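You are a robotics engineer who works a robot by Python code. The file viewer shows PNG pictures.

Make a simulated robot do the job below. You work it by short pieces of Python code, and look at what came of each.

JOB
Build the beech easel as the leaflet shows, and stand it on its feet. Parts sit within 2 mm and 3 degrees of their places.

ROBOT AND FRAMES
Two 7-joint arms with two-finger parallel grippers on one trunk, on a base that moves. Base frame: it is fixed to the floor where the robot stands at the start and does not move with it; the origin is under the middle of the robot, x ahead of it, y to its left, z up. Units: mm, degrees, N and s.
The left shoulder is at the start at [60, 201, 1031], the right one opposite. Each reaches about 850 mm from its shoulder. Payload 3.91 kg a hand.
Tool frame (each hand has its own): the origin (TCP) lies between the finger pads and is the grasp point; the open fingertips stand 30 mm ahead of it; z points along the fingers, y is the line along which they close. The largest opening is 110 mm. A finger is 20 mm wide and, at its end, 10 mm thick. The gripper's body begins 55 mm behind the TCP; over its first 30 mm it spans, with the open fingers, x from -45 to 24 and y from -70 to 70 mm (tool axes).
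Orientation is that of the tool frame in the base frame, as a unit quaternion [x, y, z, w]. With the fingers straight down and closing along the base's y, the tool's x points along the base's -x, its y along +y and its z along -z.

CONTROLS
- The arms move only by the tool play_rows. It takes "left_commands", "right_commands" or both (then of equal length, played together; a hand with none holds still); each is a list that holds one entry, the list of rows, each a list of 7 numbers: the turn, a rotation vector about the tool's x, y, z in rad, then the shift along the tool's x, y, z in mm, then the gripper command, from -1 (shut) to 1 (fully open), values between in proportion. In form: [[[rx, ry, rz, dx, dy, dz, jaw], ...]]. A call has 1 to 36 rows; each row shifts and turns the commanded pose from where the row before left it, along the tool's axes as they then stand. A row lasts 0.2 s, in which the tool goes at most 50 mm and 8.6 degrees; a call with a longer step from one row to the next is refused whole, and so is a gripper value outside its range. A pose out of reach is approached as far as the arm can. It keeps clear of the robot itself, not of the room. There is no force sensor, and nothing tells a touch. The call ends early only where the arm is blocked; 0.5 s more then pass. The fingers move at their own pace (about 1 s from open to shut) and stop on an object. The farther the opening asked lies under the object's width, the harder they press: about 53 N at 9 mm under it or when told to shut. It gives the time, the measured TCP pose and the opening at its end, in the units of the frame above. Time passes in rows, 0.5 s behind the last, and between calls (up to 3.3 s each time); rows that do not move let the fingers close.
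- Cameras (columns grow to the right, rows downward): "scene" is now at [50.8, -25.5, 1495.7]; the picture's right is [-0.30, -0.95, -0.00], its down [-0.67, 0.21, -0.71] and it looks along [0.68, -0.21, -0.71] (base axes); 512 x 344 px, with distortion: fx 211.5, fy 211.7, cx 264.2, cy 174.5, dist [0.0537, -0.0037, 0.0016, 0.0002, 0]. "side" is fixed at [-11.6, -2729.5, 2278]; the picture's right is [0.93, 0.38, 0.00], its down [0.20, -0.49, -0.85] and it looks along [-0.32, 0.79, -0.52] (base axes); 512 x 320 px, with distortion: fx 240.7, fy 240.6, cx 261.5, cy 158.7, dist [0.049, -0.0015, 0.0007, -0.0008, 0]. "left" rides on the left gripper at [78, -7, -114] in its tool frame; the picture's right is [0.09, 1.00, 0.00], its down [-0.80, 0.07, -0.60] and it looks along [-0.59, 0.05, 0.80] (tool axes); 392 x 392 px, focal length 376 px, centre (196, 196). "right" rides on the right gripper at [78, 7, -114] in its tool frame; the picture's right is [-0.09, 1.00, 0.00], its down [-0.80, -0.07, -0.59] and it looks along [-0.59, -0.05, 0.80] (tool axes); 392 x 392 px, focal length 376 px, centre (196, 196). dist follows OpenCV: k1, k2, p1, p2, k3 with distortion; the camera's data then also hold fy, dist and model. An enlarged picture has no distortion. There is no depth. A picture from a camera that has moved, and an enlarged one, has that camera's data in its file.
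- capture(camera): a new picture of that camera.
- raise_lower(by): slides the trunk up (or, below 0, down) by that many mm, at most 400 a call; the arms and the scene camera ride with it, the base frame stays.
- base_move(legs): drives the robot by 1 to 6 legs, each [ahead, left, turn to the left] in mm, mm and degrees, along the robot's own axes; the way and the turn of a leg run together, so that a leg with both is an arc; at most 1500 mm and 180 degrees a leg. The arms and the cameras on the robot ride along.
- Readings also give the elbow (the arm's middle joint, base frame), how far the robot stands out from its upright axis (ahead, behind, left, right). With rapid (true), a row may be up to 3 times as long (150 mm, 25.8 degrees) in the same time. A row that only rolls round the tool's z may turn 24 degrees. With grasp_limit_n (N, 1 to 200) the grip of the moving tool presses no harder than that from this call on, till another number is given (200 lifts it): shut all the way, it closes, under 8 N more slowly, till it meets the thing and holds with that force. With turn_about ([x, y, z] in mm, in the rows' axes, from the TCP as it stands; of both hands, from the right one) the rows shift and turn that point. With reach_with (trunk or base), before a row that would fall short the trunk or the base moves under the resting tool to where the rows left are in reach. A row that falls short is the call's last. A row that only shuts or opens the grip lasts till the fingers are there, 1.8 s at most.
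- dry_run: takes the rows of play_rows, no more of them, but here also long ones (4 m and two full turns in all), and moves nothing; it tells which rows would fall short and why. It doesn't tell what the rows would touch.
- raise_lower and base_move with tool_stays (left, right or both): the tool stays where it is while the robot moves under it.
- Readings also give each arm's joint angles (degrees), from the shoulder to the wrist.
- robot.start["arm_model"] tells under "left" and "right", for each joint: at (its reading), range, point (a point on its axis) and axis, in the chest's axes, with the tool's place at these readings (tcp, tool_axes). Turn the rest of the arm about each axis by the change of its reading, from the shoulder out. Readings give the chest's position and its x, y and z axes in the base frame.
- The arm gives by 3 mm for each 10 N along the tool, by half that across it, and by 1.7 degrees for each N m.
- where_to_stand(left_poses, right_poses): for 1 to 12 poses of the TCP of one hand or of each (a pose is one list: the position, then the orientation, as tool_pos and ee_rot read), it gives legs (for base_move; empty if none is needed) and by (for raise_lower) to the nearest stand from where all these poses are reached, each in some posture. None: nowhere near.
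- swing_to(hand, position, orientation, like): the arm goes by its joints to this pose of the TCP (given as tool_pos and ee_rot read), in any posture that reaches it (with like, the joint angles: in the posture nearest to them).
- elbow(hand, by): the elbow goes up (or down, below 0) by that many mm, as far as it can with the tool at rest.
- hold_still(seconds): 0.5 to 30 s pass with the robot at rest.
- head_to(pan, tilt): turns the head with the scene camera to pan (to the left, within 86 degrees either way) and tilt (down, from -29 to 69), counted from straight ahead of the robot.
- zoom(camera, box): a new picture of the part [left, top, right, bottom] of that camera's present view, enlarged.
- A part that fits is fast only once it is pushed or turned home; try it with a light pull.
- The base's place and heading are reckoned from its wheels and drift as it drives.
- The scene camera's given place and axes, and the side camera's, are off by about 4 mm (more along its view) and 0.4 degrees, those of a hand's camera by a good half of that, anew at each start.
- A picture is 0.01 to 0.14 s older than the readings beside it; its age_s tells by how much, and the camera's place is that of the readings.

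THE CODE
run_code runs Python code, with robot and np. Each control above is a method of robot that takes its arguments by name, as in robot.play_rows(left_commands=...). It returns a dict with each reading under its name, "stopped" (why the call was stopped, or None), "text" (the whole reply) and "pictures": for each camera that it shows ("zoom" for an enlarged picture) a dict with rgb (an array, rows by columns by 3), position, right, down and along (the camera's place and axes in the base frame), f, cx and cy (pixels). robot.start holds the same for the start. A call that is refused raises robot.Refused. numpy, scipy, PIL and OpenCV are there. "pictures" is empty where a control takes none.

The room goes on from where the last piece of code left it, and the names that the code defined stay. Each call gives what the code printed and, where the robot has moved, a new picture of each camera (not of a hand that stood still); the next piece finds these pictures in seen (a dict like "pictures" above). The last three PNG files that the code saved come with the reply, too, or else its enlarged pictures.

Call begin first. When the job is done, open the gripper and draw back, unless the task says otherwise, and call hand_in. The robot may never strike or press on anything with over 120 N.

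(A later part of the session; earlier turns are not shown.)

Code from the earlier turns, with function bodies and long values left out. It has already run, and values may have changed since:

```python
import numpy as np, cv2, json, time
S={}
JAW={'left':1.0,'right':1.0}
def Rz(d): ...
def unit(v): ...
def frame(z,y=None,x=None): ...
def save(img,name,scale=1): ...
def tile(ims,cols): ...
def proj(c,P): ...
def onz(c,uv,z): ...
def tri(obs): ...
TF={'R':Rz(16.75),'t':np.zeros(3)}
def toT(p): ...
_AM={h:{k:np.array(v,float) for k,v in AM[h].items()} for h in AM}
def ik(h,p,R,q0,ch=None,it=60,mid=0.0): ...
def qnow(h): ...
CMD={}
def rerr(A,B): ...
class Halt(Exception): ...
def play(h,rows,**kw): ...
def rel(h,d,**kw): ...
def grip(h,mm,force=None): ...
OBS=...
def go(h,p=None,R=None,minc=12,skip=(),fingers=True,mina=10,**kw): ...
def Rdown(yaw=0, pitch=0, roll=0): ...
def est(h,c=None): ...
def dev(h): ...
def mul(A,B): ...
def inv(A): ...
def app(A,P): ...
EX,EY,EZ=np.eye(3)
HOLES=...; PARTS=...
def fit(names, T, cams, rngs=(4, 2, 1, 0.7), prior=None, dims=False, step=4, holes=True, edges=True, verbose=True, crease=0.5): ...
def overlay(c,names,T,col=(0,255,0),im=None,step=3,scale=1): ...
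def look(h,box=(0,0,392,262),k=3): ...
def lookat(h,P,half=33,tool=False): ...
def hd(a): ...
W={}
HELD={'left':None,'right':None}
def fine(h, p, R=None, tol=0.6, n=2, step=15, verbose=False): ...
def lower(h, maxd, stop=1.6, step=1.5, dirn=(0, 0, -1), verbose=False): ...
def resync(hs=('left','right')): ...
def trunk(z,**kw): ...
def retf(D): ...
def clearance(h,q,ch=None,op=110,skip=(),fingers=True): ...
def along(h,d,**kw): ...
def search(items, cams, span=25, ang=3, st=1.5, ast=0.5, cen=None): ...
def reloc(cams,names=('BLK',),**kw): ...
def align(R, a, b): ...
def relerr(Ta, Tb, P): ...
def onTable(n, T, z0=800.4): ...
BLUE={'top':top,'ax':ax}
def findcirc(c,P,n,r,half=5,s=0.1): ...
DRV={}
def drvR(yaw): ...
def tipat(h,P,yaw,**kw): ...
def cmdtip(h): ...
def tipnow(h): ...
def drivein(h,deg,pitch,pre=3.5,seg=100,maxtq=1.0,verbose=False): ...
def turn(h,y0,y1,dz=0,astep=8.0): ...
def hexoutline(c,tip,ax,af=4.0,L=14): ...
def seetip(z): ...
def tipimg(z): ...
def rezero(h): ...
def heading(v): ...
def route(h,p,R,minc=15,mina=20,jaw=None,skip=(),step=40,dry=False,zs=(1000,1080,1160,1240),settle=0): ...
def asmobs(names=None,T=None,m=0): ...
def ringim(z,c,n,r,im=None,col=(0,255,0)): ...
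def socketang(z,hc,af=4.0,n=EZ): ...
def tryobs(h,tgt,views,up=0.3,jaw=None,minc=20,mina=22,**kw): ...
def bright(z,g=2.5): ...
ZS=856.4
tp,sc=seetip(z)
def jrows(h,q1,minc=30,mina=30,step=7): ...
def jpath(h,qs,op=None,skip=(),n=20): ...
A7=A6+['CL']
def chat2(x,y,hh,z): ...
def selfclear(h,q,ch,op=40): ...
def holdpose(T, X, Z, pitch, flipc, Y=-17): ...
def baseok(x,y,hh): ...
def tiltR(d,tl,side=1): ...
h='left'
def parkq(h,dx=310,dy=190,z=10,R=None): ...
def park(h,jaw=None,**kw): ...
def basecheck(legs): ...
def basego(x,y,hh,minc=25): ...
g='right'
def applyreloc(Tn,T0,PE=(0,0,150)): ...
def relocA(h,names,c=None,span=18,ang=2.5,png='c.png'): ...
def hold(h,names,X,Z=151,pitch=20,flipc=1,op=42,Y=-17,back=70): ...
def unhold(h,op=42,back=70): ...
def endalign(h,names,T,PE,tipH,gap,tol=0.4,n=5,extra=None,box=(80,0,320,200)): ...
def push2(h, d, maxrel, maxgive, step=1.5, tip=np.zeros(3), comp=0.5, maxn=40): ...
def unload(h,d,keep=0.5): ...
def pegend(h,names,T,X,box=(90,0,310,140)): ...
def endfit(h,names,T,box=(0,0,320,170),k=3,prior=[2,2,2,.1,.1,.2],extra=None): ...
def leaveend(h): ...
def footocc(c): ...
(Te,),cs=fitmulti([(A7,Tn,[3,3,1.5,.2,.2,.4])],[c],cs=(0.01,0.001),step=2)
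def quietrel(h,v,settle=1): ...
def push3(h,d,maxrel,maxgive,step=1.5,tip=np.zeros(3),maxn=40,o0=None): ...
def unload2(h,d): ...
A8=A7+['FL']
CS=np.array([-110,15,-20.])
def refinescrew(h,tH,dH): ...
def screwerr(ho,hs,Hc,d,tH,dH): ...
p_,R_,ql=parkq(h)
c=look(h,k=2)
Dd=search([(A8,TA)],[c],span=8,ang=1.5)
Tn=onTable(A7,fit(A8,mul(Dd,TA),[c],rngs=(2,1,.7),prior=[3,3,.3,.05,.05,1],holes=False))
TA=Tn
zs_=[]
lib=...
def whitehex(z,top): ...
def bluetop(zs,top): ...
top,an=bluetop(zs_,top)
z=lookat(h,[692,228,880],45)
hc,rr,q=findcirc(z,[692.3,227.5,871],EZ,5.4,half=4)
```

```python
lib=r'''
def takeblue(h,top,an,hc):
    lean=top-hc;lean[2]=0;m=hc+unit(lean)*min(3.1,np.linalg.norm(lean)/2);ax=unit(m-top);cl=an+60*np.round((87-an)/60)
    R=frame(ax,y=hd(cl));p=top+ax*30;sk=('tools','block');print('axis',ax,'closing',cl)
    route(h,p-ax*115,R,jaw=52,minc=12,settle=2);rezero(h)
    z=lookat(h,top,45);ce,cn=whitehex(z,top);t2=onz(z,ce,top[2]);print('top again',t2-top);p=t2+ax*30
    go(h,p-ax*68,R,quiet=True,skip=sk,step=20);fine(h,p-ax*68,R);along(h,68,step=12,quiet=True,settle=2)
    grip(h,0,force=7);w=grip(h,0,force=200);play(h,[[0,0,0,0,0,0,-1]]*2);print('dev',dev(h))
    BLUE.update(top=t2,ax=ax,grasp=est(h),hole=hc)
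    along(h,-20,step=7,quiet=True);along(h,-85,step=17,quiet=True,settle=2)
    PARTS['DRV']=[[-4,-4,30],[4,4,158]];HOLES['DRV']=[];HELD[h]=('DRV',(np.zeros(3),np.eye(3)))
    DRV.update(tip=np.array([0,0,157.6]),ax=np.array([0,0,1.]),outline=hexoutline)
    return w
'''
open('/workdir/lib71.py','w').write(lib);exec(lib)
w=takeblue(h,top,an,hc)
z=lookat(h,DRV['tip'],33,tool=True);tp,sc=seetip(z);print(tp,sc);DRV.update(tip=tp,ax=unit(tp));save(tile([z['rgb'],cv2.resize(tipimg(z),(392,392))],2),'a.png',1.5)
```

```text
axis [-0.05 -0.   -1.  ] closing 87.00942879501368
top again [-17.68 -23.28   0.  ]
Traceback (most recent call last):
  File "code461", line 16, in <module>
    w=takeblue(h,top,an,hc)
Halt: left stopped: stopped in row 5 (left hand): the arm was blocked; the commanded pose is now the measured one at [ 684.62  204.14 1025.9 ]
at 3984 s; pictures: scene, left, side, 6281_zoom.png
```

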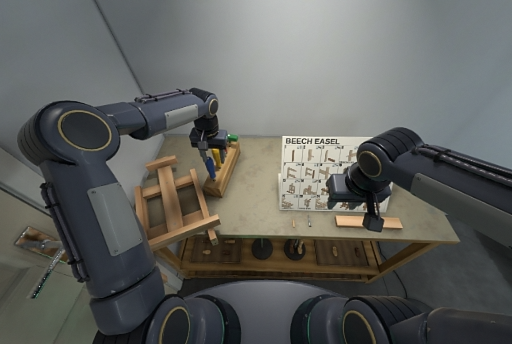

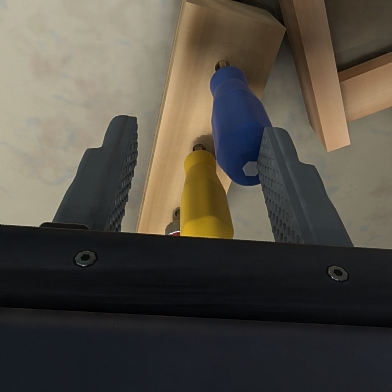

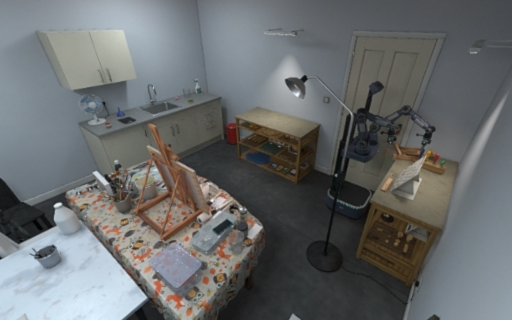

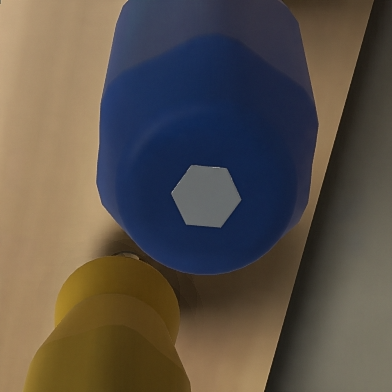

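```python
open('/workdir/notes.txt','a').write('\nt=3984 left fingertip pressed on blue driver top (wrong blob), arm blocked\n')
resync(('left',));print(est(h)[0],S['left_opening'])
rel(h,[0,0,25],step=8,quiet=True);rel(h,[0,0,60],step=20,quiet=True,settle=1)
def whitehex(z,top):
    im=z['rgb'].astype(int);u=proj(z,top);m=((im[...,0]>0.6*im[...,2])&(im[...,2]>=im[...,0]-6)&(im.min(2)>50)).astype(np.uint8)
    k,lab,st,ce=cv2.connectedComponentsWithStats(m);ppm=z['f']/np.linalg.norm(top-z['position'])
    c_=[j for j in range(1,k) if 20<st[j,4]/ppm**2<70 and np.linalg.norm(ce[j]-u)/ppm<12]
    if len(c_)!=1: save(z['rgb'],'a.png');raise Halt('mark not found %d'%len(c_))
    i=c_[0];cn=max(cv2.findContours((lab==i).astype(np.uint8),cv2.RETR_EXTERNAL,cv2.CHAIN_APPROX_NONE)[0],key=len)[:,0,:]+.5
    return ce[i]+.5,cn
zs_=[]
for az in (-25,35):
    tryobs(h,top,[(az,62,235),(az,55,250)],jaw=70,minc=12);zs_.append(lookat(h,top,45))
save(tile(zs_,2),'a.png',1.5);top0=top;top,an=bluetop(zs_,top)
tryobs(h,[692,228,900],[(0,40,300),(10,45,300)],jaw=70,minc=12);z=lookat(h,[692,228,880],45)
hc2,rr,q=findcirc(z,hc,EZ,5.4,half=4);print(hc2-hc,rr,q);save(ringim(z,hc2,EZ,5.4),'b.png',1.5)
```

```text
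[ 685.23  204.84 1025.7 ] 52.5
view -25 62 235 [ 11.5  33.5  25.5  77.3 -32.5  70.   -6.8]
view 35 62 235 [ -3.5  33.7  10.1  77.2 -32.5  70.7  56.1]
top [699.41 230.59 995.94] [0.14 0.14] corner headings [27.7 26.8]
view 0 40 300 [  0.2  15.6   5.5 122.6 -61.2  22.8  52. ]
[0.62 0.42 0.  ] 5.328751671857479 0.8958333333333334
at 3992 s; pictures: scene, left, side, a.png, b.png
```

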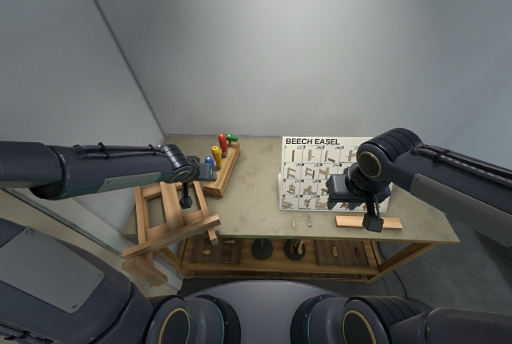

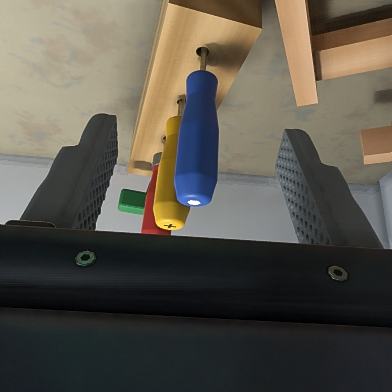

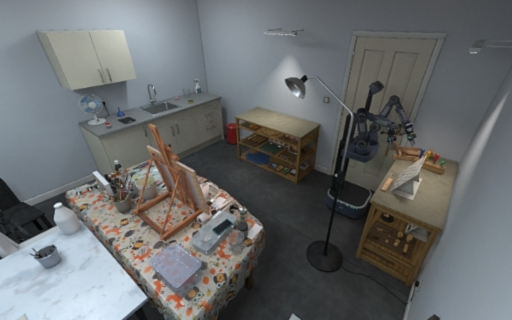

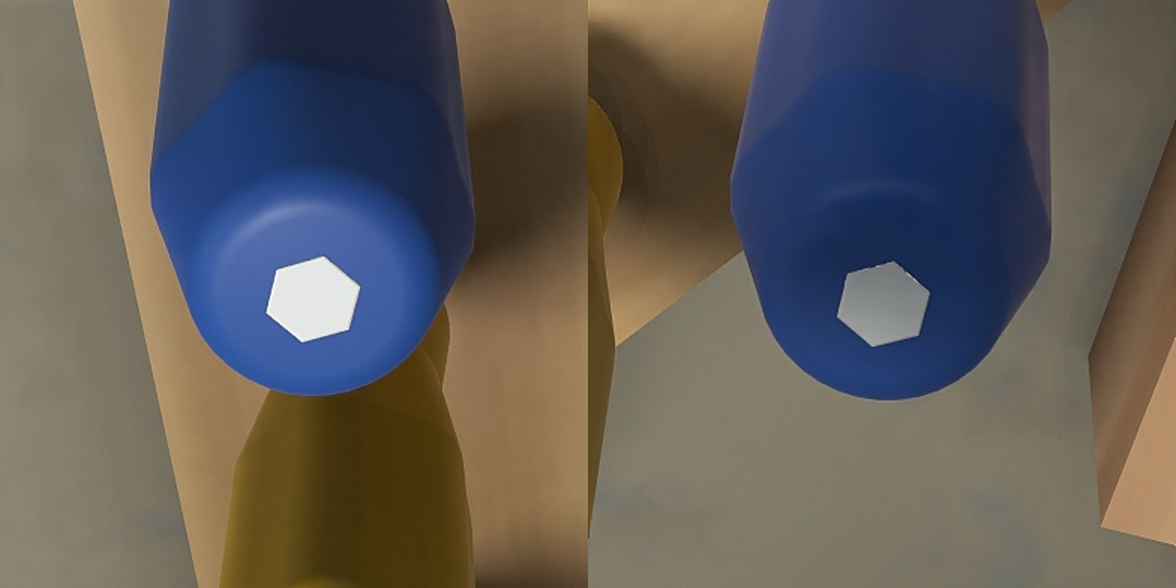

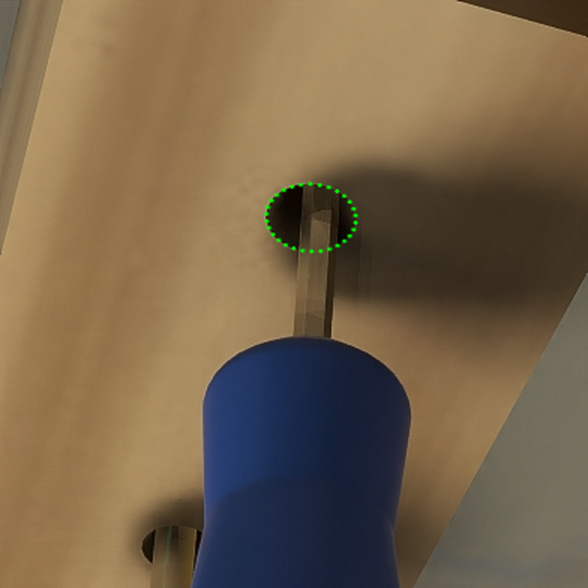

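```python
src=open('/workdir/lib71.py').read().replace("print('top again',t2-top);p=t2+ax*30","print('top again',t2-top);p=t2+ax*30\n    if np.linalg.norm(t2-top)>3.5: raise Halt('top jumped')")
open('/workdir/lib71.py','w').write(src);exec(src);hc=hc2
w=takeblue(h,top,an,hc)
z=lookat(h,DRV['tip'],33,tool=True);tp,sc=seetip(z);print(tp,sc);DRV.update(tip=tp,ax=unit(tp));save(tile([z['rgb'],cv2.resize(tipimg(z),(392,392))],2),'a.png',1.5)
```

```text
axis [-0.06 -0.01 -1.  ] closing 87.23180021162703
top again [-0.25  0.12  0.  ]
left opening 27.3
left opening 26.7
dev (array([ 0.88, -1.21,  0.18]), array([-0.42,  0.3 ,  0.14]))
[  0.02   0.98 157.6 ] 0.35931152176977443
at 4006 s; pictures: scene, left, side, a.png
```

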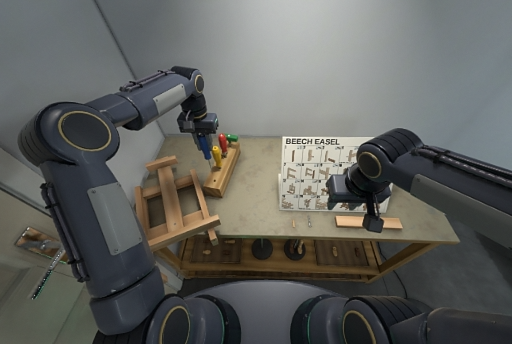

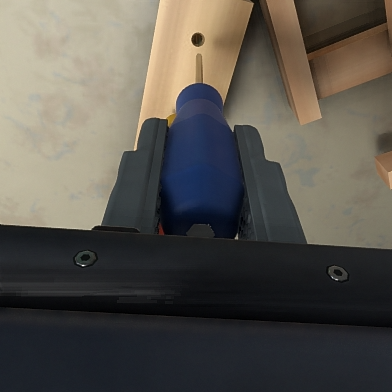

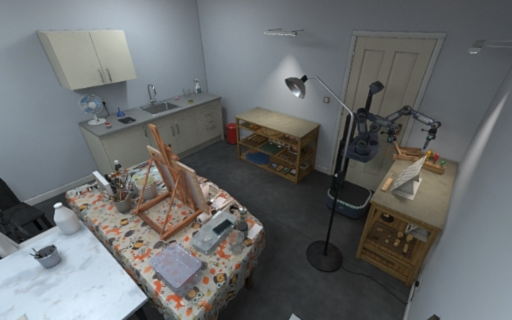

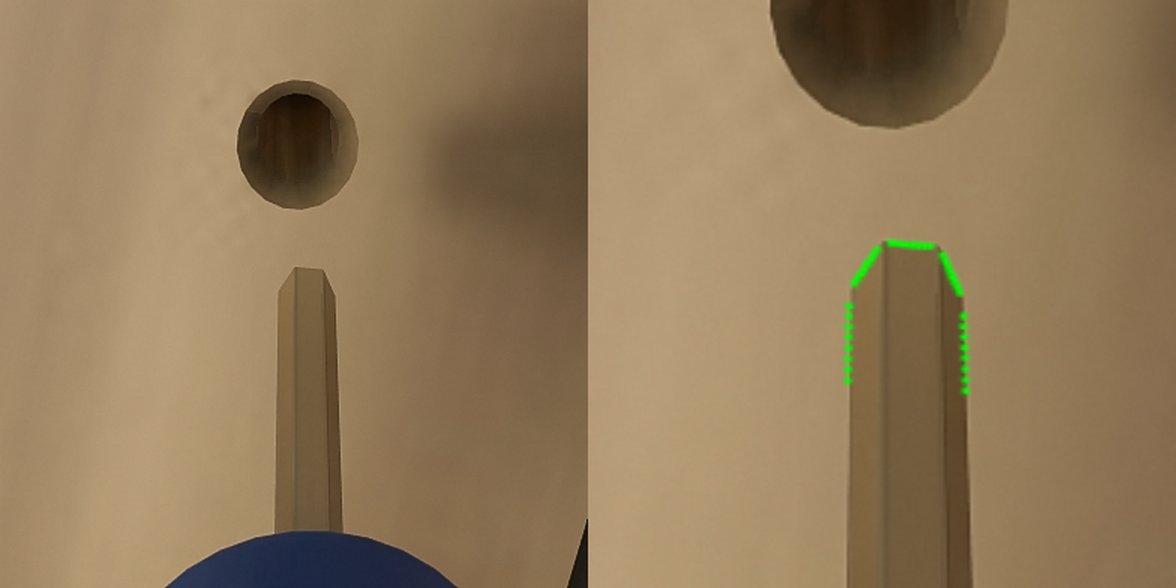

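```python
d=TA[1][:,2];res=[];hl=HELD[h]
def drivestand(X,stands):
    out=[]
    for b in stands:
        if baseok(*b[:3])<22: continue
        ch=chat2(*b);ph,Rh=holdpose(TA,X,151,20,1)
        if np.linalg.norm(ph-Rh[:,2]*205-(ch[0]+ch[1]@np.array([58,-201,0])))>625: continue
        q=np.array([45,85,35,115,-60,-50,0.]);R=frame(d,x=-EZ);q,e=ik('left',app(TA,[X,15,-220]),R,q,ch);q2,e2=ik('left',app(TA,[X,15,-175]),R,q,ch)
        if max(e,e2)>1: continue
        rg=_AM['left']['range'];m=min(np.minimum(k-rg[:,0],rg[:,1]-k)[:6].min() for k in (q,q2));sc=1e9;cl=(1e9,'')
        for j in (-150,-90,-30,30,90,150):
            qq=q.copy();qq[6]=j;sc=min(sc,selfclear('left',qq,ch,27));cl=min(cl,clearance('left',qq,ch,27,('a_FL','a_FR','screw','held')))
        qr,e=ik('right',ph,Rh,[7,65,28,64,-72,64,-93],ch)
        if e>1: continue
        out.append((min(m,25)+min(sc,70)*.5+min(cl[0],60)*.3+min(abs(q[5]),30)*.4+min(qr[3],50)*.3,b,q.round(),'m%.0f sc%.0f cl%.0f %s'%(m,sc,*cl),qr.round(),'bo%.0f'%baseok(*b[:3])))
    out.sort(key=lambda t:-t[0])
    for o in out[:7]: print(o[1:])
drivestand(-110,[(x,y,b,z) for x in (60,100,130) for y in (-200,-150,-100) for b in (70,80,90,100) for z in (1000,1060,1120)])
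```

```text
((60, -200, 100, 1000), array([ 10.,  88.,  35.,  92., -79., -36., -11.]), 'm27 sc140 cl189 platform', array([  39.,   51.,   26.,   58.,  -62.,   63., -107.]), 'bo95')
((60, -150, 80, 1000), array([ 30.,  77.,  29., 116., -63., -51., -35.]), 'm36 sc95 cl153 platform', array([  18.,   61.,   29.,   54.,  -67.,   68., -105.]), 'bo104')
((60, -150, 80, 1060), array([ 32.,  86.,  25., 108., -71., -52., -33.]), 'm29 sc93 cl154 platform', array([  19.,   66.,   27.,   55.,  -70.,   62., -102.]), 'bo104')
((60, -150, 90, 1000), array([ 21.,  82.,  32., 109., -65., -45., -31.]), 'm32 sc99 cl155 platform', array([  30.,   51.,   27.,   65.,  -65.,   63., -102.]), 'bo134')
((60, -150, 100, 1000), array([ 12.,  87.,  34., 102., -70., -39., -25.]), 'm27 sc96 cl143 platform', array([  43.,   43.,   25.,   73.,  -62.,   57., -102.]), 'bo95')
((100, -200, 90, 1000), array([ 25.,  79.,  32., 102., -79., -41., -14.]), 'm35 sc147 cl190 a_UL:f', array([  23.,   59.,   27.,   52.,  -66.,   68., -103.]), 'bo94')
((100, -200, 90, 1060), array([ 26.,  87.,  28.,  95., -85., -44., -13.]), 'm27 sc133 cl190 a_UL:f', array([  24.,   65.,   26.,   52.,  -68.,   63., -100.]), 'bo94')
at 4006 s; pictures: none, as the robot has not moved
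```

```python
OBS['screw']=(app(TA,[-110,15,-34]),TA[1],np.array([6,6,15.]))
go(h,CMD[h][0]+[-30,0,100],quiet=True,skip=('tools','block'),minc=10);park(h,z=100)
basego(60,-150,85);trunk(1030)
c=tryobs(g,app(TA,[40,-20,190]),[(50,55,420),(70,55,400),(40,60,400)],jaw=100);relocA(g,A8)
d=TA[1][:,2];Rd=frame(d,x=-EZ);pd=app(TA,[-110,15,-47-45-157.6]);qd,e=ik(h,pd,Rd,[28,82,30,110,-68,-48,-30]);print(qd,e);jpath(h,[qd])
```

```text
basego [(80.97114196727703, 'platform-a_FL'), (15.517443752134874, 'platform-a_UR')]
base [  58.57 -149.8    85.26]
chest [20.9, -164.9, 1030.6] None
view 50 55 420 [ 11.9   2.9  -0.5  91.3 -26.6  67.9  26.7]
fit ['UL', 'LR', 'TR', 'UR', 'MA', 'LE', 'CL', 'FL'] d [ 1.48  1.47 -0.73 -0.07  0.01 -0.26] sd [0.07 0.1  0.13 0.03 0.03 0.02] n 848 med 0.22 inl 0.67 
reloc: turn -0.74 shift [ 8.69 -5.92  0.  ] base [  60.65 -149.52   84.52]
[ 31.7   81.47  26.45 112.63 -72.49 -49.39 -30.47] 0.011965705513362124
  leg to [ 32.  81.  26. 113. -72. -49. -30.] clear 43 screw:held arm 279 elbow [-286.  229. 1018.]
at 4019 s; pictures: scene, right, left, side, c.png
```

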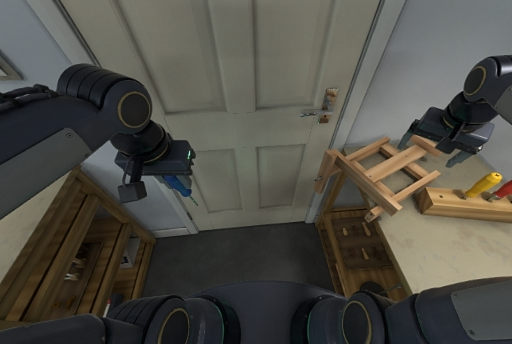

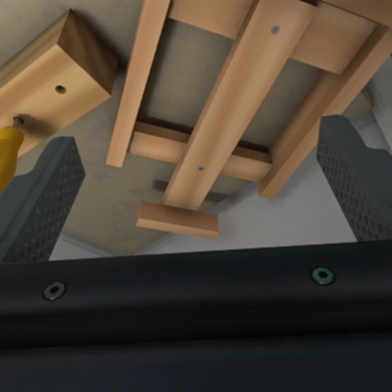

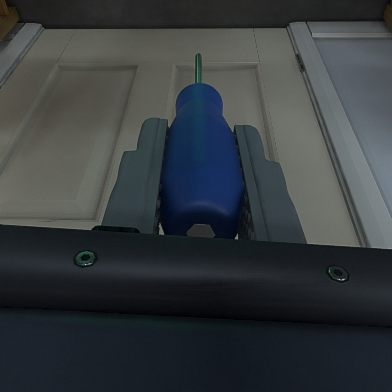

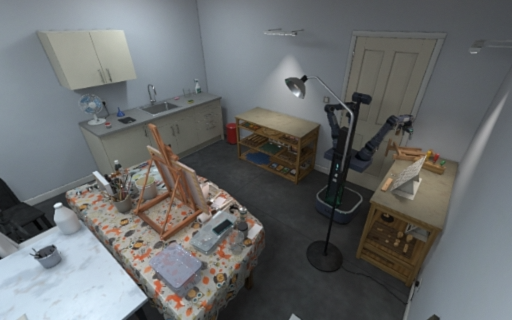

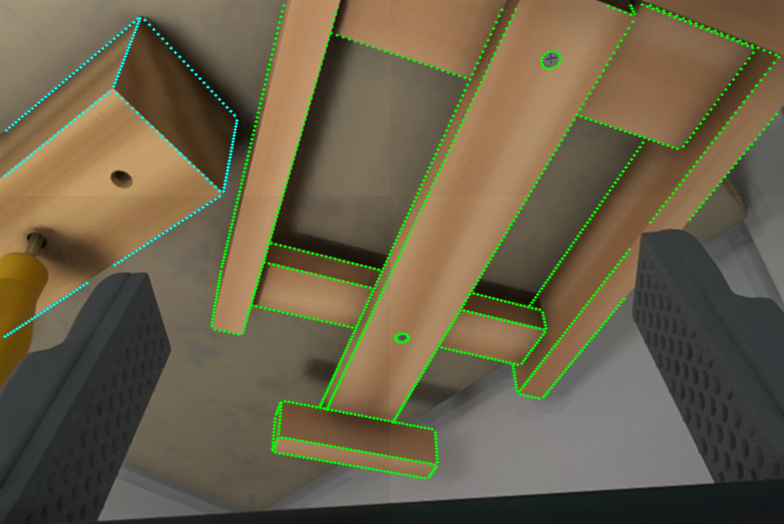

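```python
Tn=hold(g,A8,-110);print(relerr(Tn,TA,[-110,0,0]))
pd=app(Tn,[-110,15,-47-70-157.6]);qd,e=ik(h,pd,Rd,qd);jrows(h,qd,minc=25,mina=30);play(h,[[0,0,0,0,0,0,JAW[h]]]*2);rezero(h)
go(h,app(Tn,[-110,15,-47-25-157.6]),Rd,quiet=True,step=15,settle=2);rezero(h);print(qnow(h))
c=look(h,k=3);c['occ']+=[(c['tool'],np.array([-17,-17,-35.]),np.array([17,17,80.])),(c['tool'],np.array([-3,-3,80.]),np.array([3,3,158.]))]
Te=fit(A8,Tn,[c],rngs=(3,1.5,.7,.5),prior=[3,3,1.5,.2,.2,.5],holes=False);print(relerr(Te,Tn,CS)[0]@Tn[1]);save(overlay(c,A8,Te),'a.png',0.8)
z=lookat(h,app(Te,[-110,16,-46]),33);save(bright(z,2)['rgb'],'b.png',2)
```

```text
right opening 41.9
fit ['UL', 'LR', 'TR', 'UR', 'MA', 'LE', 'CL', 'FL'] d [-0.92 -0.51 -0.49  0.01 -0.02  0.03] sd [0.07 0.11 0.15 0.05 0.05 0.06] n 148 med 0.09 inl 0.91 
right opening 0.0
right opening 0.0
hold dev [ 0.72  0.31 -0.39] (array([ 0.96,  0.18, -0.22]), array([-0.14,  0.17,  0.04])) [  14.8   50.2   15.5   57.3  -52.3   66.7 -109.8]
Traceback (most recent call last):
  File "code466", line 1, in <module>
    Tn=hold(g,A8,-110);print(relerr(Tn,TA,[-110,0,0]))
Halt: odd width
at 4032 s; pictures: scene, right, side, c.png
```

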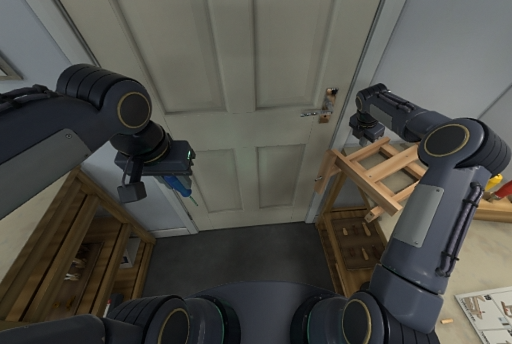

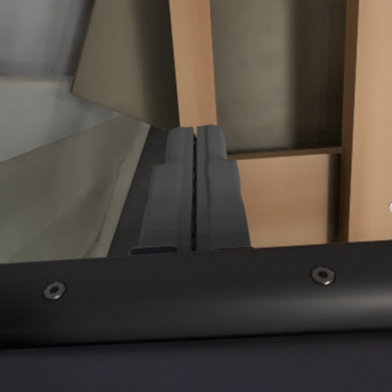

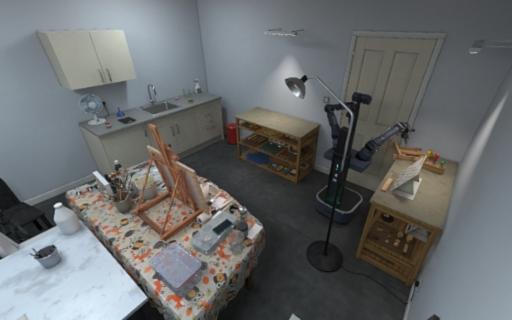

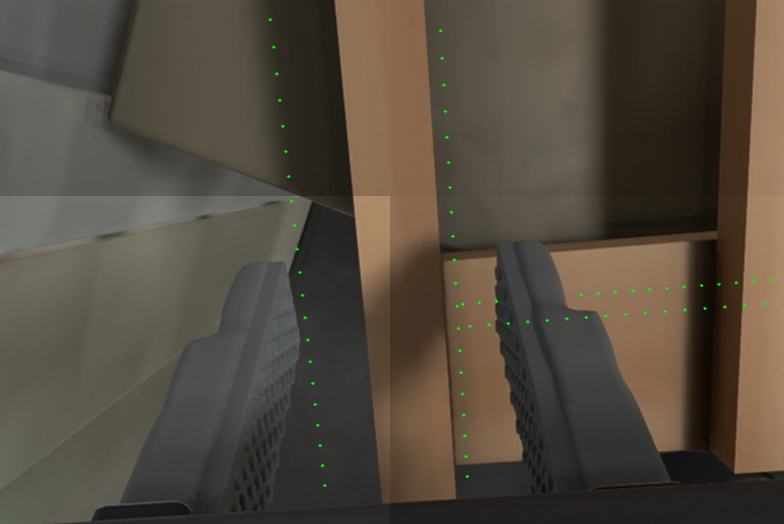

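```python
src=open('/workdir/lib64.py').read().replace("Tn=onTable(names,fit(","Tn=onTable(A7,fit(");open('/workdir/lib64.py','w').write(src);exec(src)
print(W['A'][0],TA[0])
Tn=hold(g,A8,-110);print(relerr(Tn,TA,[-110,0,0]))
pd=app(Tn,[-110,15,-47-70-157.6]);qd,e=ik(h,pd,Rd,qd);jrows(h,qd,minc=25,mina=30);play(h,[[0,0,0,0,0,0,JAW[h]]]*2);rezero(h)
go(h,app(Tn,[-110,15,-47-25-157.6]),Rd,quiet=True,step=15,settle=2);rezero(h);print(qnow(h))
c=look(h,k=3);c['occ']+=[(c['tool'],np.array([-17,-17,-35.]),np.array([17,17,80.])),(c['tool'],np.array([-3,-3,80.]),np.array([3,3,158.]))]
Te=fit(A8,Tn,[c],rngs=(3,1.5,.7,.5),prior=[3,3,1.5,.2,.2,.5],holes=False);print(relerr(Te,Tn,CS)[0]@Tn[1]);save(overlay(c,A8,Te),'a.png',0.8)
z=lookat(h,app(Te,[-110,16,-46]),33);save(bright(z,2)['rgb'],'b.png',2)
```

```text
[407.04 295.61 828.4 ] [407.04 295.61 828.4 ]
right opening 42.5
fit ['UL', 'LR', 'TR', 'UR', 'MA', 'LE', 'CL', 'FL'] d [-0.89 -0.24 -0.76  0.02 -0.03  0.01] sd [0.07 0.11 0.15 0.05 0.05 0.06] n 147 med 0.09 inl 0.95 
right opening 20.2
right opening 20.1
hold dev [-0.24  0.11  0.82] (array([-0.01,  0.05,  0.79]), array([-0.19, -0.11,  0.  ])) [  16.1   57.3   12.    59.8  -55.3   57.5 -104.3]
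(array([-0.91, -0.3 ,  0.  ]), array([ 0.  , -0.  ,  0.01]))
jrows (68.55634669623153, 'screw:held') 216
[ 44.4  84.6  33.3 115.3 -80.  -39.8 -32.9] [-341.  190.  983.]
[ 38.3  87.9  36.  111.3 -72.9 -38.7 -36.8]
fit ['UL', 'LR', 'TR', 'UR', 'MA', 'LE', 'CL', 'FL'] d [ 4.4   1.64 -1.02  0.15  0.2   0.03] sd [0.29 0.12 0.17 0.04 0.07 0.05] n 327 med 0.13 inl 0.83 
[0.41 0.11 4.61]
at 4048 s; pictures: scene, right, left, side, c.png, a.png, b.png
```

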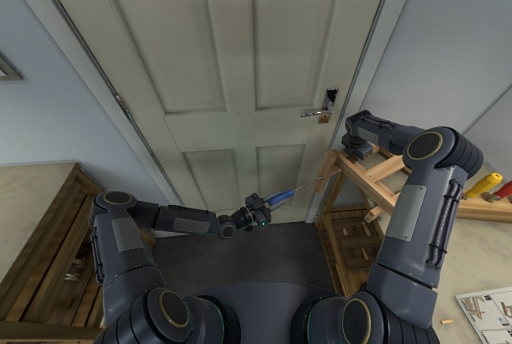

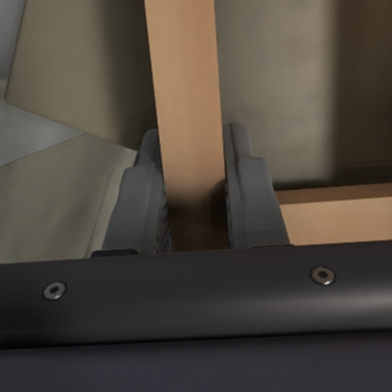

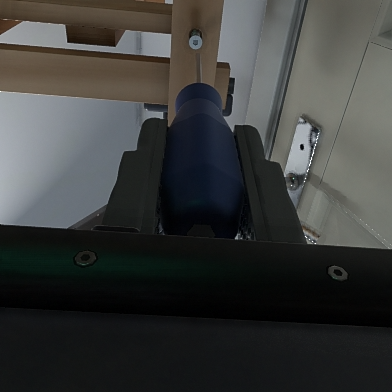

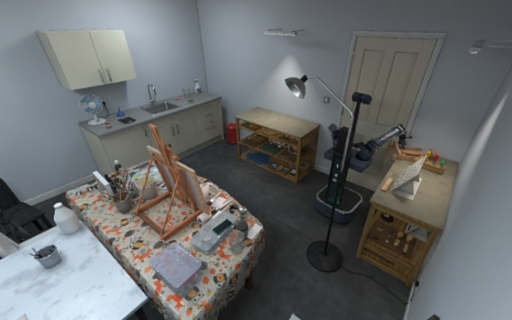

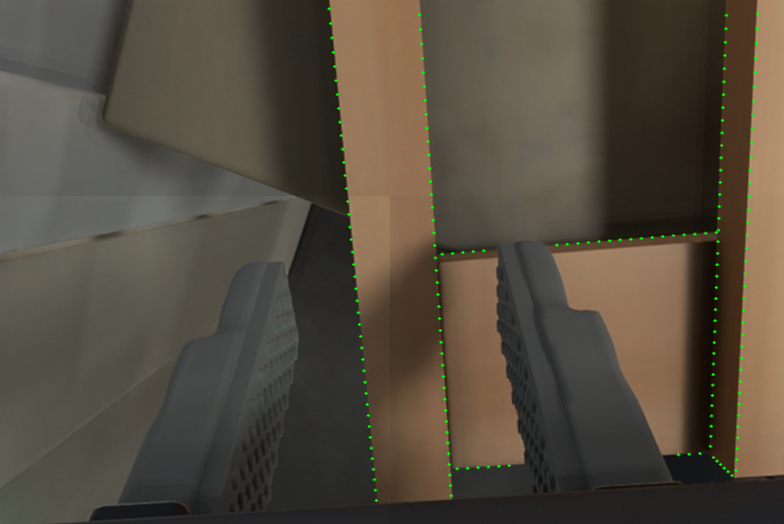

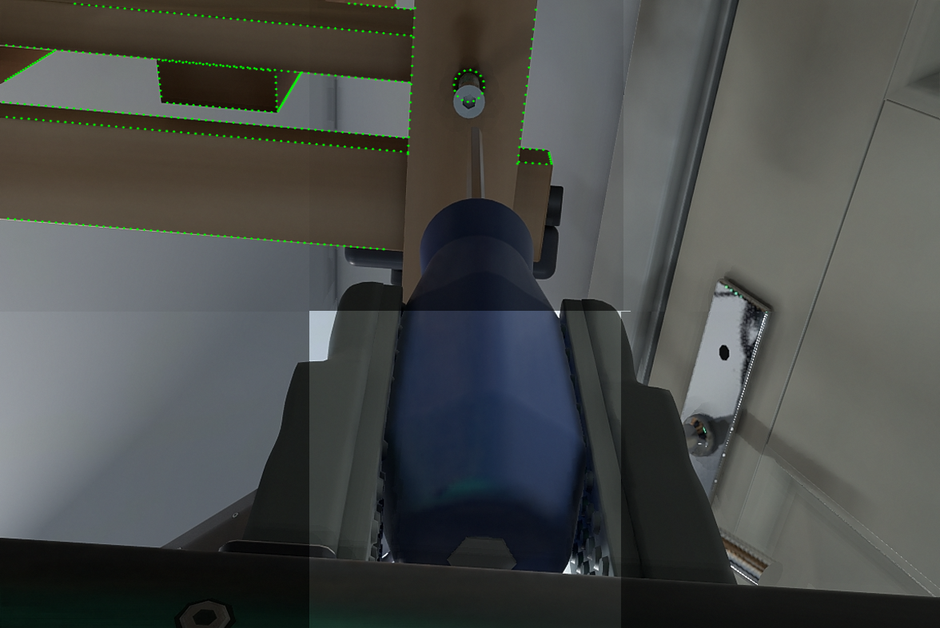

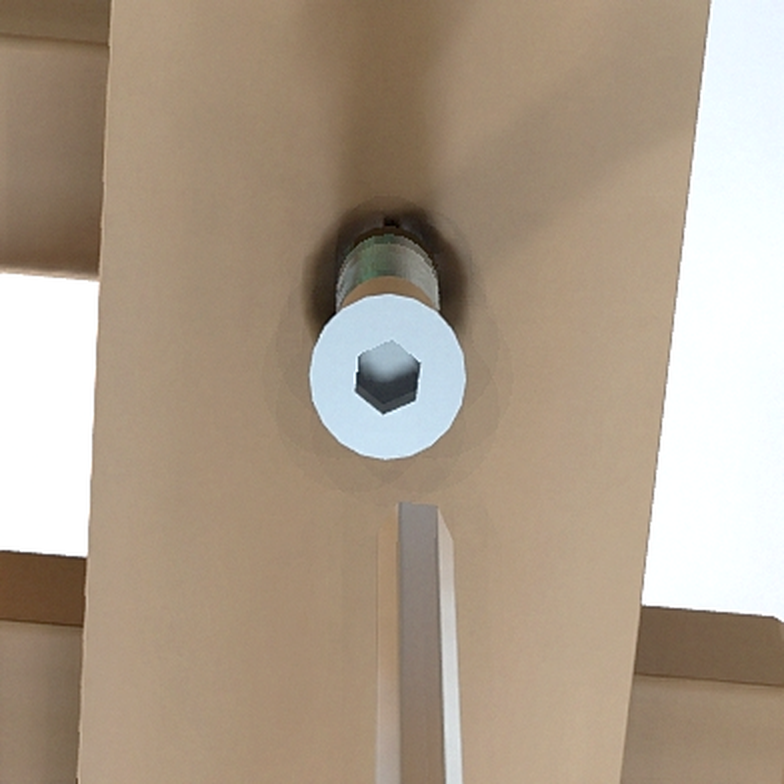

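```python
lib=r'''
VF={'on':None}
def _tr(D):
    retf(D)
    for k,o in list(OBS.items()): OBS[k]=(app(D,o[0]),D[1]@o[1],o[2])
def enterV(h,T,X):
    global ZS
    assert VF['on'] is None
    d=T[1][:,2];Rt=align(CMD[h][1],EZ,d);j7=qnow(h)[6];Rv=Rdown(j7)@Rt.T;ZS=900.
    D=(np.array([0,0,ZS])-Rv@app(T,[X,15,-20]),Rv);_tr(D);VF['on']=D;DRV['yaw']=float(j7);return D
def exitV():
    _tr(inv(VF['on']));VF['on']=None
    u,s,vt=np.linalg.svd(TF['R']);a=np.degrees(np.arctan2(TF['R'][1,0],TF['R'][0,0]));assert abs(TF['R'][2,2]-1)<1e-6;TF['R']=Rz(a);TF['t'][2]=round(TF['t'][2],6)
def realT(p): return app(inv(VF['on']),p) if VF['on'] is not None else p
'''
open('/workdir/lib72.py','w').write(lib);exec(lib)
print(TF);D=enterV(h,Te,-110);TV=mul(D,Te)
print(tipnow(h),DRV['yaw'],rerr(drvR(DRV['yaw']),CMD[h][1]))
HD=np.array([0,0,ZS+26.3])+TV[1][:,1]*1.3
tipat(h,HD+[0,0,16],DRV['yaw'],step=6,settle=2);rezero(h)
obs_=[];ims=[]
for y in (DRV['yaw'],55,140):
    if y!=DRV['yaw']: turn(h,DRV['yaw'],y,astep=20);DRV['yaw']=y;play(h,[[0,0,0,0,0,0,JAW[h]]]*2)
    z=lookat(h,HD,33);hc,rr,q=findcirc(z,HD,EZ,4.95,half=4);tp,sc=seetip(z);print(y,hc,'%.2f %.2f'%(rr,q),'socket',np.round(socketang(z,hc),2),'tip',tp,'%.2f'%sc,qnow(h),dev(h)[0]);obs_.append((z,proj(z,hc)));ims.append(ringim(z,hc,EZ,4.95))
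print(tri(obs_),realT(toT(S['left_elbow'])));save(tile(ims,3),'a.png')
```

```text
{'R': array([[ 0.97, -0.24,  0.  ],
       [ 0.24,  0.97,  0.  ],
       [ 0.  ,  0.  ,  1.  ]]), 't': array([1.99, 4.52, 0.  ])}
[  0.82   1.86 956.74] -36.8 [-0.19  0.28 -0.  ]
-36.8 [ -1.73   0.5  926.3 ] 5.12 0.90 socket [20.27  0.35  0.24] tip [  0.22   0.22 157.6 ] 0.29 [ 36.1  89.   36.7 109.3 -71.9 -38.1 -36.7] [-0.19 -0.18 -0.12]
55 [ -1.19   2.35 926.3 ] 5.06 0.88 socket [20.03  0.29  0.2 ] tip [  0.28   0.22 157.6 ] 0.31 [ 50.  102.   50.5 109.4 -73.9 -18.9  42.7] [ 0.92 -0.18  2.26]
140 [ -2.78   1.7  926.3 ] 5.05 0.90 socket [22.    0.26  0.17] tip [  0.22   0.22 157.6 ] 0.37 [ 58.7 113.7  59.2 109.7 -41.   -5.4  84.6] [1.26 0.19 2.81]
(array([ -2.06,   1.19, 929.88]), array([0.53, 0.48, 0.11])) [-317.73  107.21  811.6 ]
at 4054 s; pictures: scene, left, side, a.png
```

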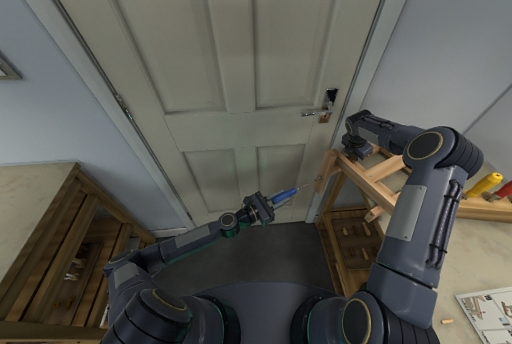

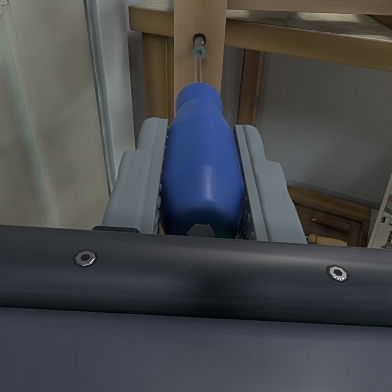

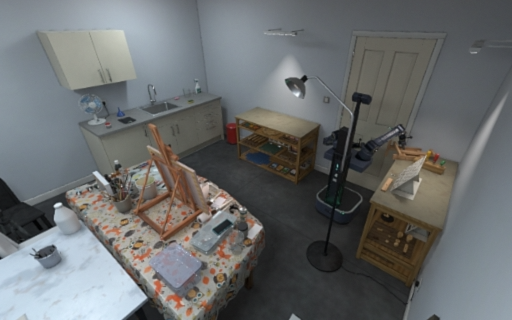

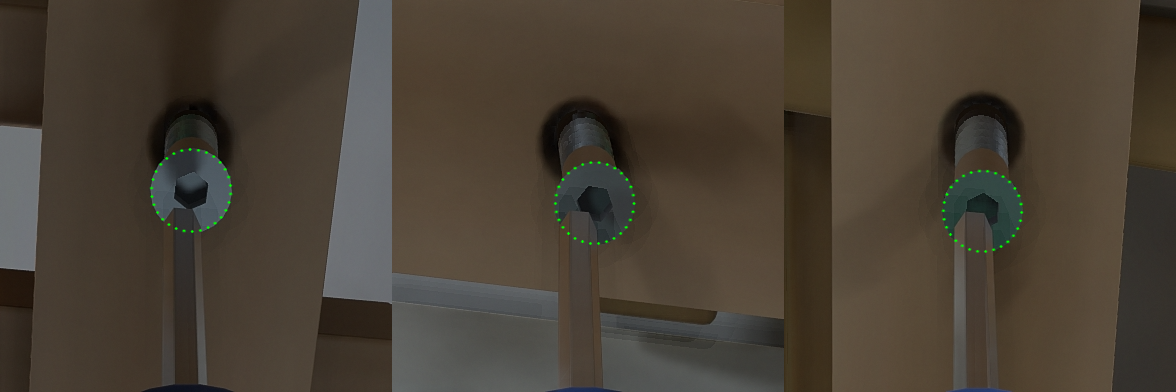

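```python
HD=np.array([-2.06,1.19,929.9]);ZS=903.5
obs_=[];ims=[]
for y in (60,-30,-120,-200,60):
    turn(h,DRV['yaw'],y,astep=20);DRV['yaw']=y;play(h,[[0,0,0,0,0,0,JAW[h]]]*2)
    z=lookat(h,HD,33);hc,rr,q=findcirc(z,HD,EZ,4.95,half=4);print(y,hc,'%.2f %.2f'%(rr,q),qnow(h),'tip',tipnow(h)-cmdtip(h),dev(h)[1],'elbow',realT(toT(S['left_elbow'])).round());obs_.append((z,proj(z,hc)));ims.append(ringim(z,hc,EZ,4.95))
print(tri(obs_));save(tile(ims[:4],4),'a.png')
```

```text
60 [ -1.44   1.49 929.9 ] 4.99 0.88 [ 51.  103.2  51.6 109.5 -72.6 -17.2  45.4] tip [0.92 0.11 2.35] [0.13 0.11 0.12] elbow [-326.  158.  871.]
-30 [ -1.25   1.13 929.9 ] 5.07 0.94 [ 36.6  89.1  37.  109.5 -71.5 -37.7 -30.3] tip [1.14 0.89 2.57] [0.39 0.03 0.23] elbow [-296.  217.  970.]
-120 [ -1.69   0.88 929.9 ] 5.05 0.92 [  23.5   81.7   23.7  109.4  -66.6  -53.  -112.9] tip [0.38 1.29 2.67] [ 0.22  0.03 -0.16] elbow [-247.  250. 1033.]
-200 [ -2.21   1.1  929.9 ] 5.01 0.88 [ -10.5   77.1  -10.2  109.9  -50.3  -84.6 -172.5] tip [1.17 0.31 2.82] [0.03 0.09 0.13] elbow [ -68.  252. 1122.]
60 [ -1.23   2.67 929.9 ] 4.95 0.90 [ 31.   85.5  31.1 109.6 -69.7 -45.1  62.7] tip [0.12 1.31 3.05] [ 0.24  0.25 -0.23] elbow [-274.  231.  997.]
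(array([ -1.6 ,   1.35, 932.05]), array([0.4 , 0.17, 0.17, 0.4 , 0.75]))
at 4065 s; pictures: scene, left, side, a.png
```

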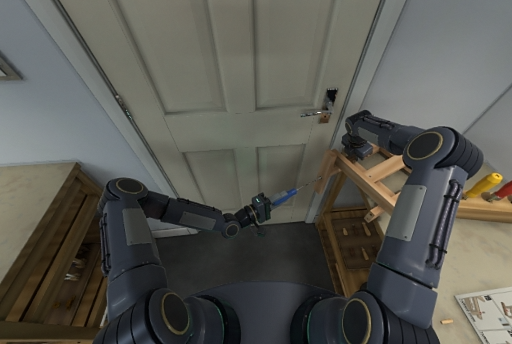

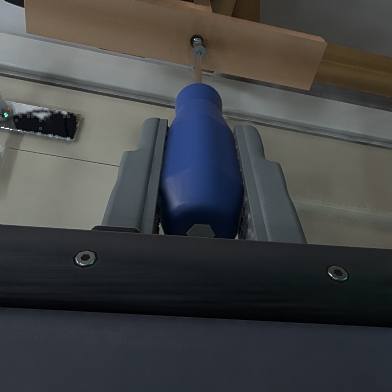

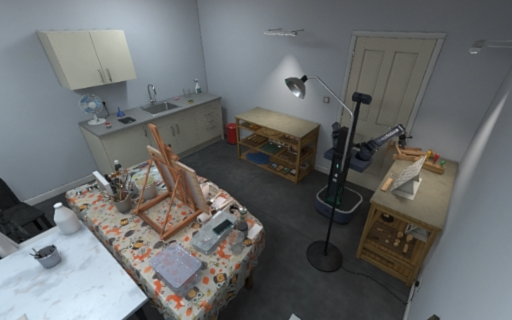

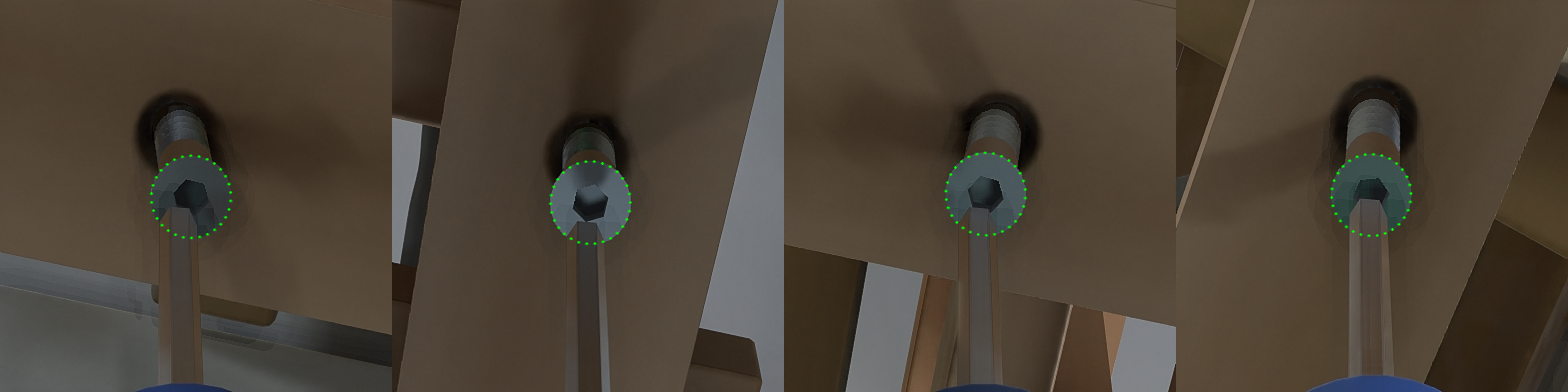

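```python
HD=np.array([-1.6,1.3,931.0]);ZS=904.5
turn(h,DRV['yaw'],110.5,astep=20);DRV['yaw']=110.5;play(h,[[0,0,0,0,0,0,JAW[h]]]*2);rezero(h)
for i in range(5):
    z=lookat(h,HD,33);tp,sc=seetip(z)
    if sc>0.17 and i==0: DRV.update(tip=tp,ax=unit(tp))
    hc,rr,q=findcirc(z,HD,EZ,4.95,half=4);e=hc-app(z['tool'],DRV['tip']);print(e,q,np.round(socketang(z,hc),2))
    if q<0.4: raise Halt('head')
    if i and np.linalg.norm(e[:2])<0.35: break
    rel(h,[e[0]*0.8,e[1]*0.8,(e[2]+4.0)*(i==0)],quiet=True,settle=2,step=4)
rezero(h);t,g_=lower(h,12,stop=3.0,step=1,verbose=True);print(tipnow(h),dev(g)[0])
z=lookat(h,HD,33);save(bright(z,2)['rgb'],'a.png',2)
```

```text
[ -1.27   1.04 -13.14] 0.8541666666666666 [21.35  0.27  0.16]
[-0.56  0.08 -3.81] 0.9166666666666666 [26.96  0.24  0.11]
[-0.5  -0.02 -3.47] 0.8958333333333334 [26.46  0.24  0.12]
[-0.5   0.02 -3.65] 0.9166666666666666 [27.15  0.24  0.14]
[-0.33 -0.14 -3.43] 0.8958333333333334 [30.64  0.25  0.14]
  t 1.0 give 0.68 [-0.83 -0.69  0.74] [ 0.11 -0.02  0.21]
  t 2.0 give 1.15 [-0.34 -0.52  1.21] [ 0.03 -0.18  0.06]
  t 3.0 give 1.73 [-0.33 -0.6   1.8 ] [-0.06 -0.21 -0.04]
  t 4.0 give 1.40 [-0.08 -0.57  1.47] [-0.17 -0.09  0.04]
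  t 5.0 give 2.47 [-0.16 -0.73  2.53] [ 0.05 -0.04  0.05]
  t 6.0 give 2.31 [ 0.82 -1.09  2.38] [-0.11 -0.15 -0.01]
  t 7.0 give 2.62 [ 0.02 -0.08  2.68] [-0.04 -0.16  0.02]
  t 8.0 give 2.88 [ 0.21 -0.33  2.95] [-0.09 -0.21  0.02]
  t 9.0 give 3.93 [ 0.65 -0.31  4.  ] [-0.05 -0.27 -0.06]
[ -0.54   1.67 929.73] [ 0.37  0.54 -1.33]
at 4076 s; pictures: scene, left, side, a.png
```

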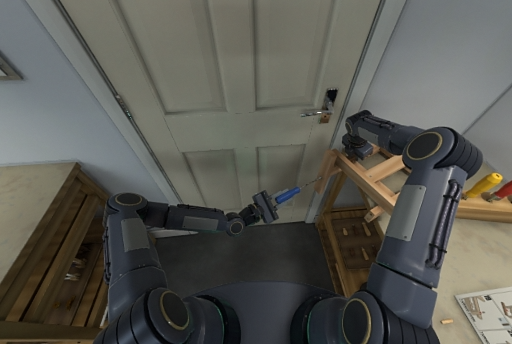

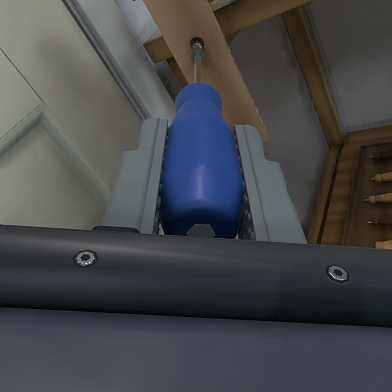

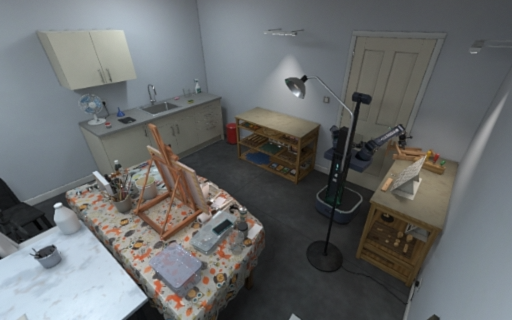

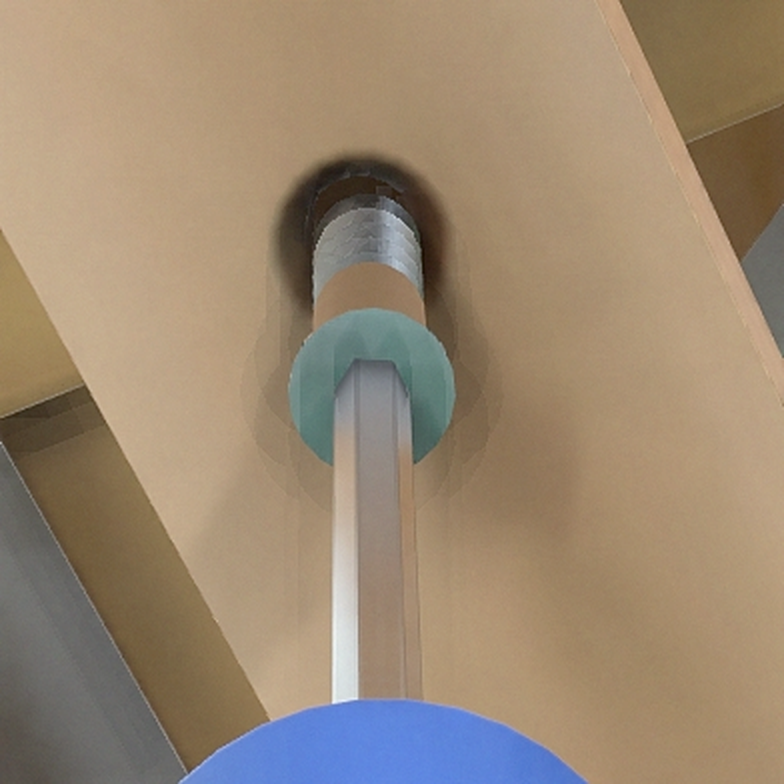

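```python
def bitdepth(h,guess=3.0):
    T=est(h);HD=app(T,DRV['tip']-DRV['ax']*guess);z=lookat(h,HD,33);T=z['tool'];HD=app(T,DRV['tip']-DRV['ax']*guess);hc,rr,q=findcirc(z,HD,EZ,4.95,half=3)
    o=z['position'];r=unit(hc-o);tp=app(T,DRV['tip']);a=T[1]@DRV['ax'];s=np.linalg.lstsq(np.c_[r,a],tp-o,rcond=None)[0]
    return s[1],np.linalg.norm(o+r*s[0]+a*s[1]-tp),q,z
print(bitdepth(h)[:3])
drivein(h,120,3,pre=4,seg=60,maxtq=1.7,verbose=True)
r_=bitdepth(h);print(r_[:3],qnow(h),dev(g));save(bright(r_[3],2)['rgb'],'a.png',2)
```

```text
(np.float64(1.9432844415689163), np.float64(0.09645628337322441), 0.8541666666666666)
    yaw 50.5 tipz 928.8 give 3.5 twist 0.38 other 0.28
    yaw -9.5 tipz 928.2 give 3.8 twist 0.58 other 0.24
  turned 120 sank 1.5 tip [ -1.24   2.99 928.22] give 3.8 twist 0.58 other 0.24 J7 0.9
(np.float64(1.962805197767946), np.float64(0.1770641297362424), 0.9166666666666666) [ 17.2  81.3  20.1 107.2 -63.3 -57.5   0.9] (array([ 0.09,  0.6 , -1.96]), array([-0.52, -0.13,  0.24]))
at 4079 s; pictures: scene, left, side, a.png
```

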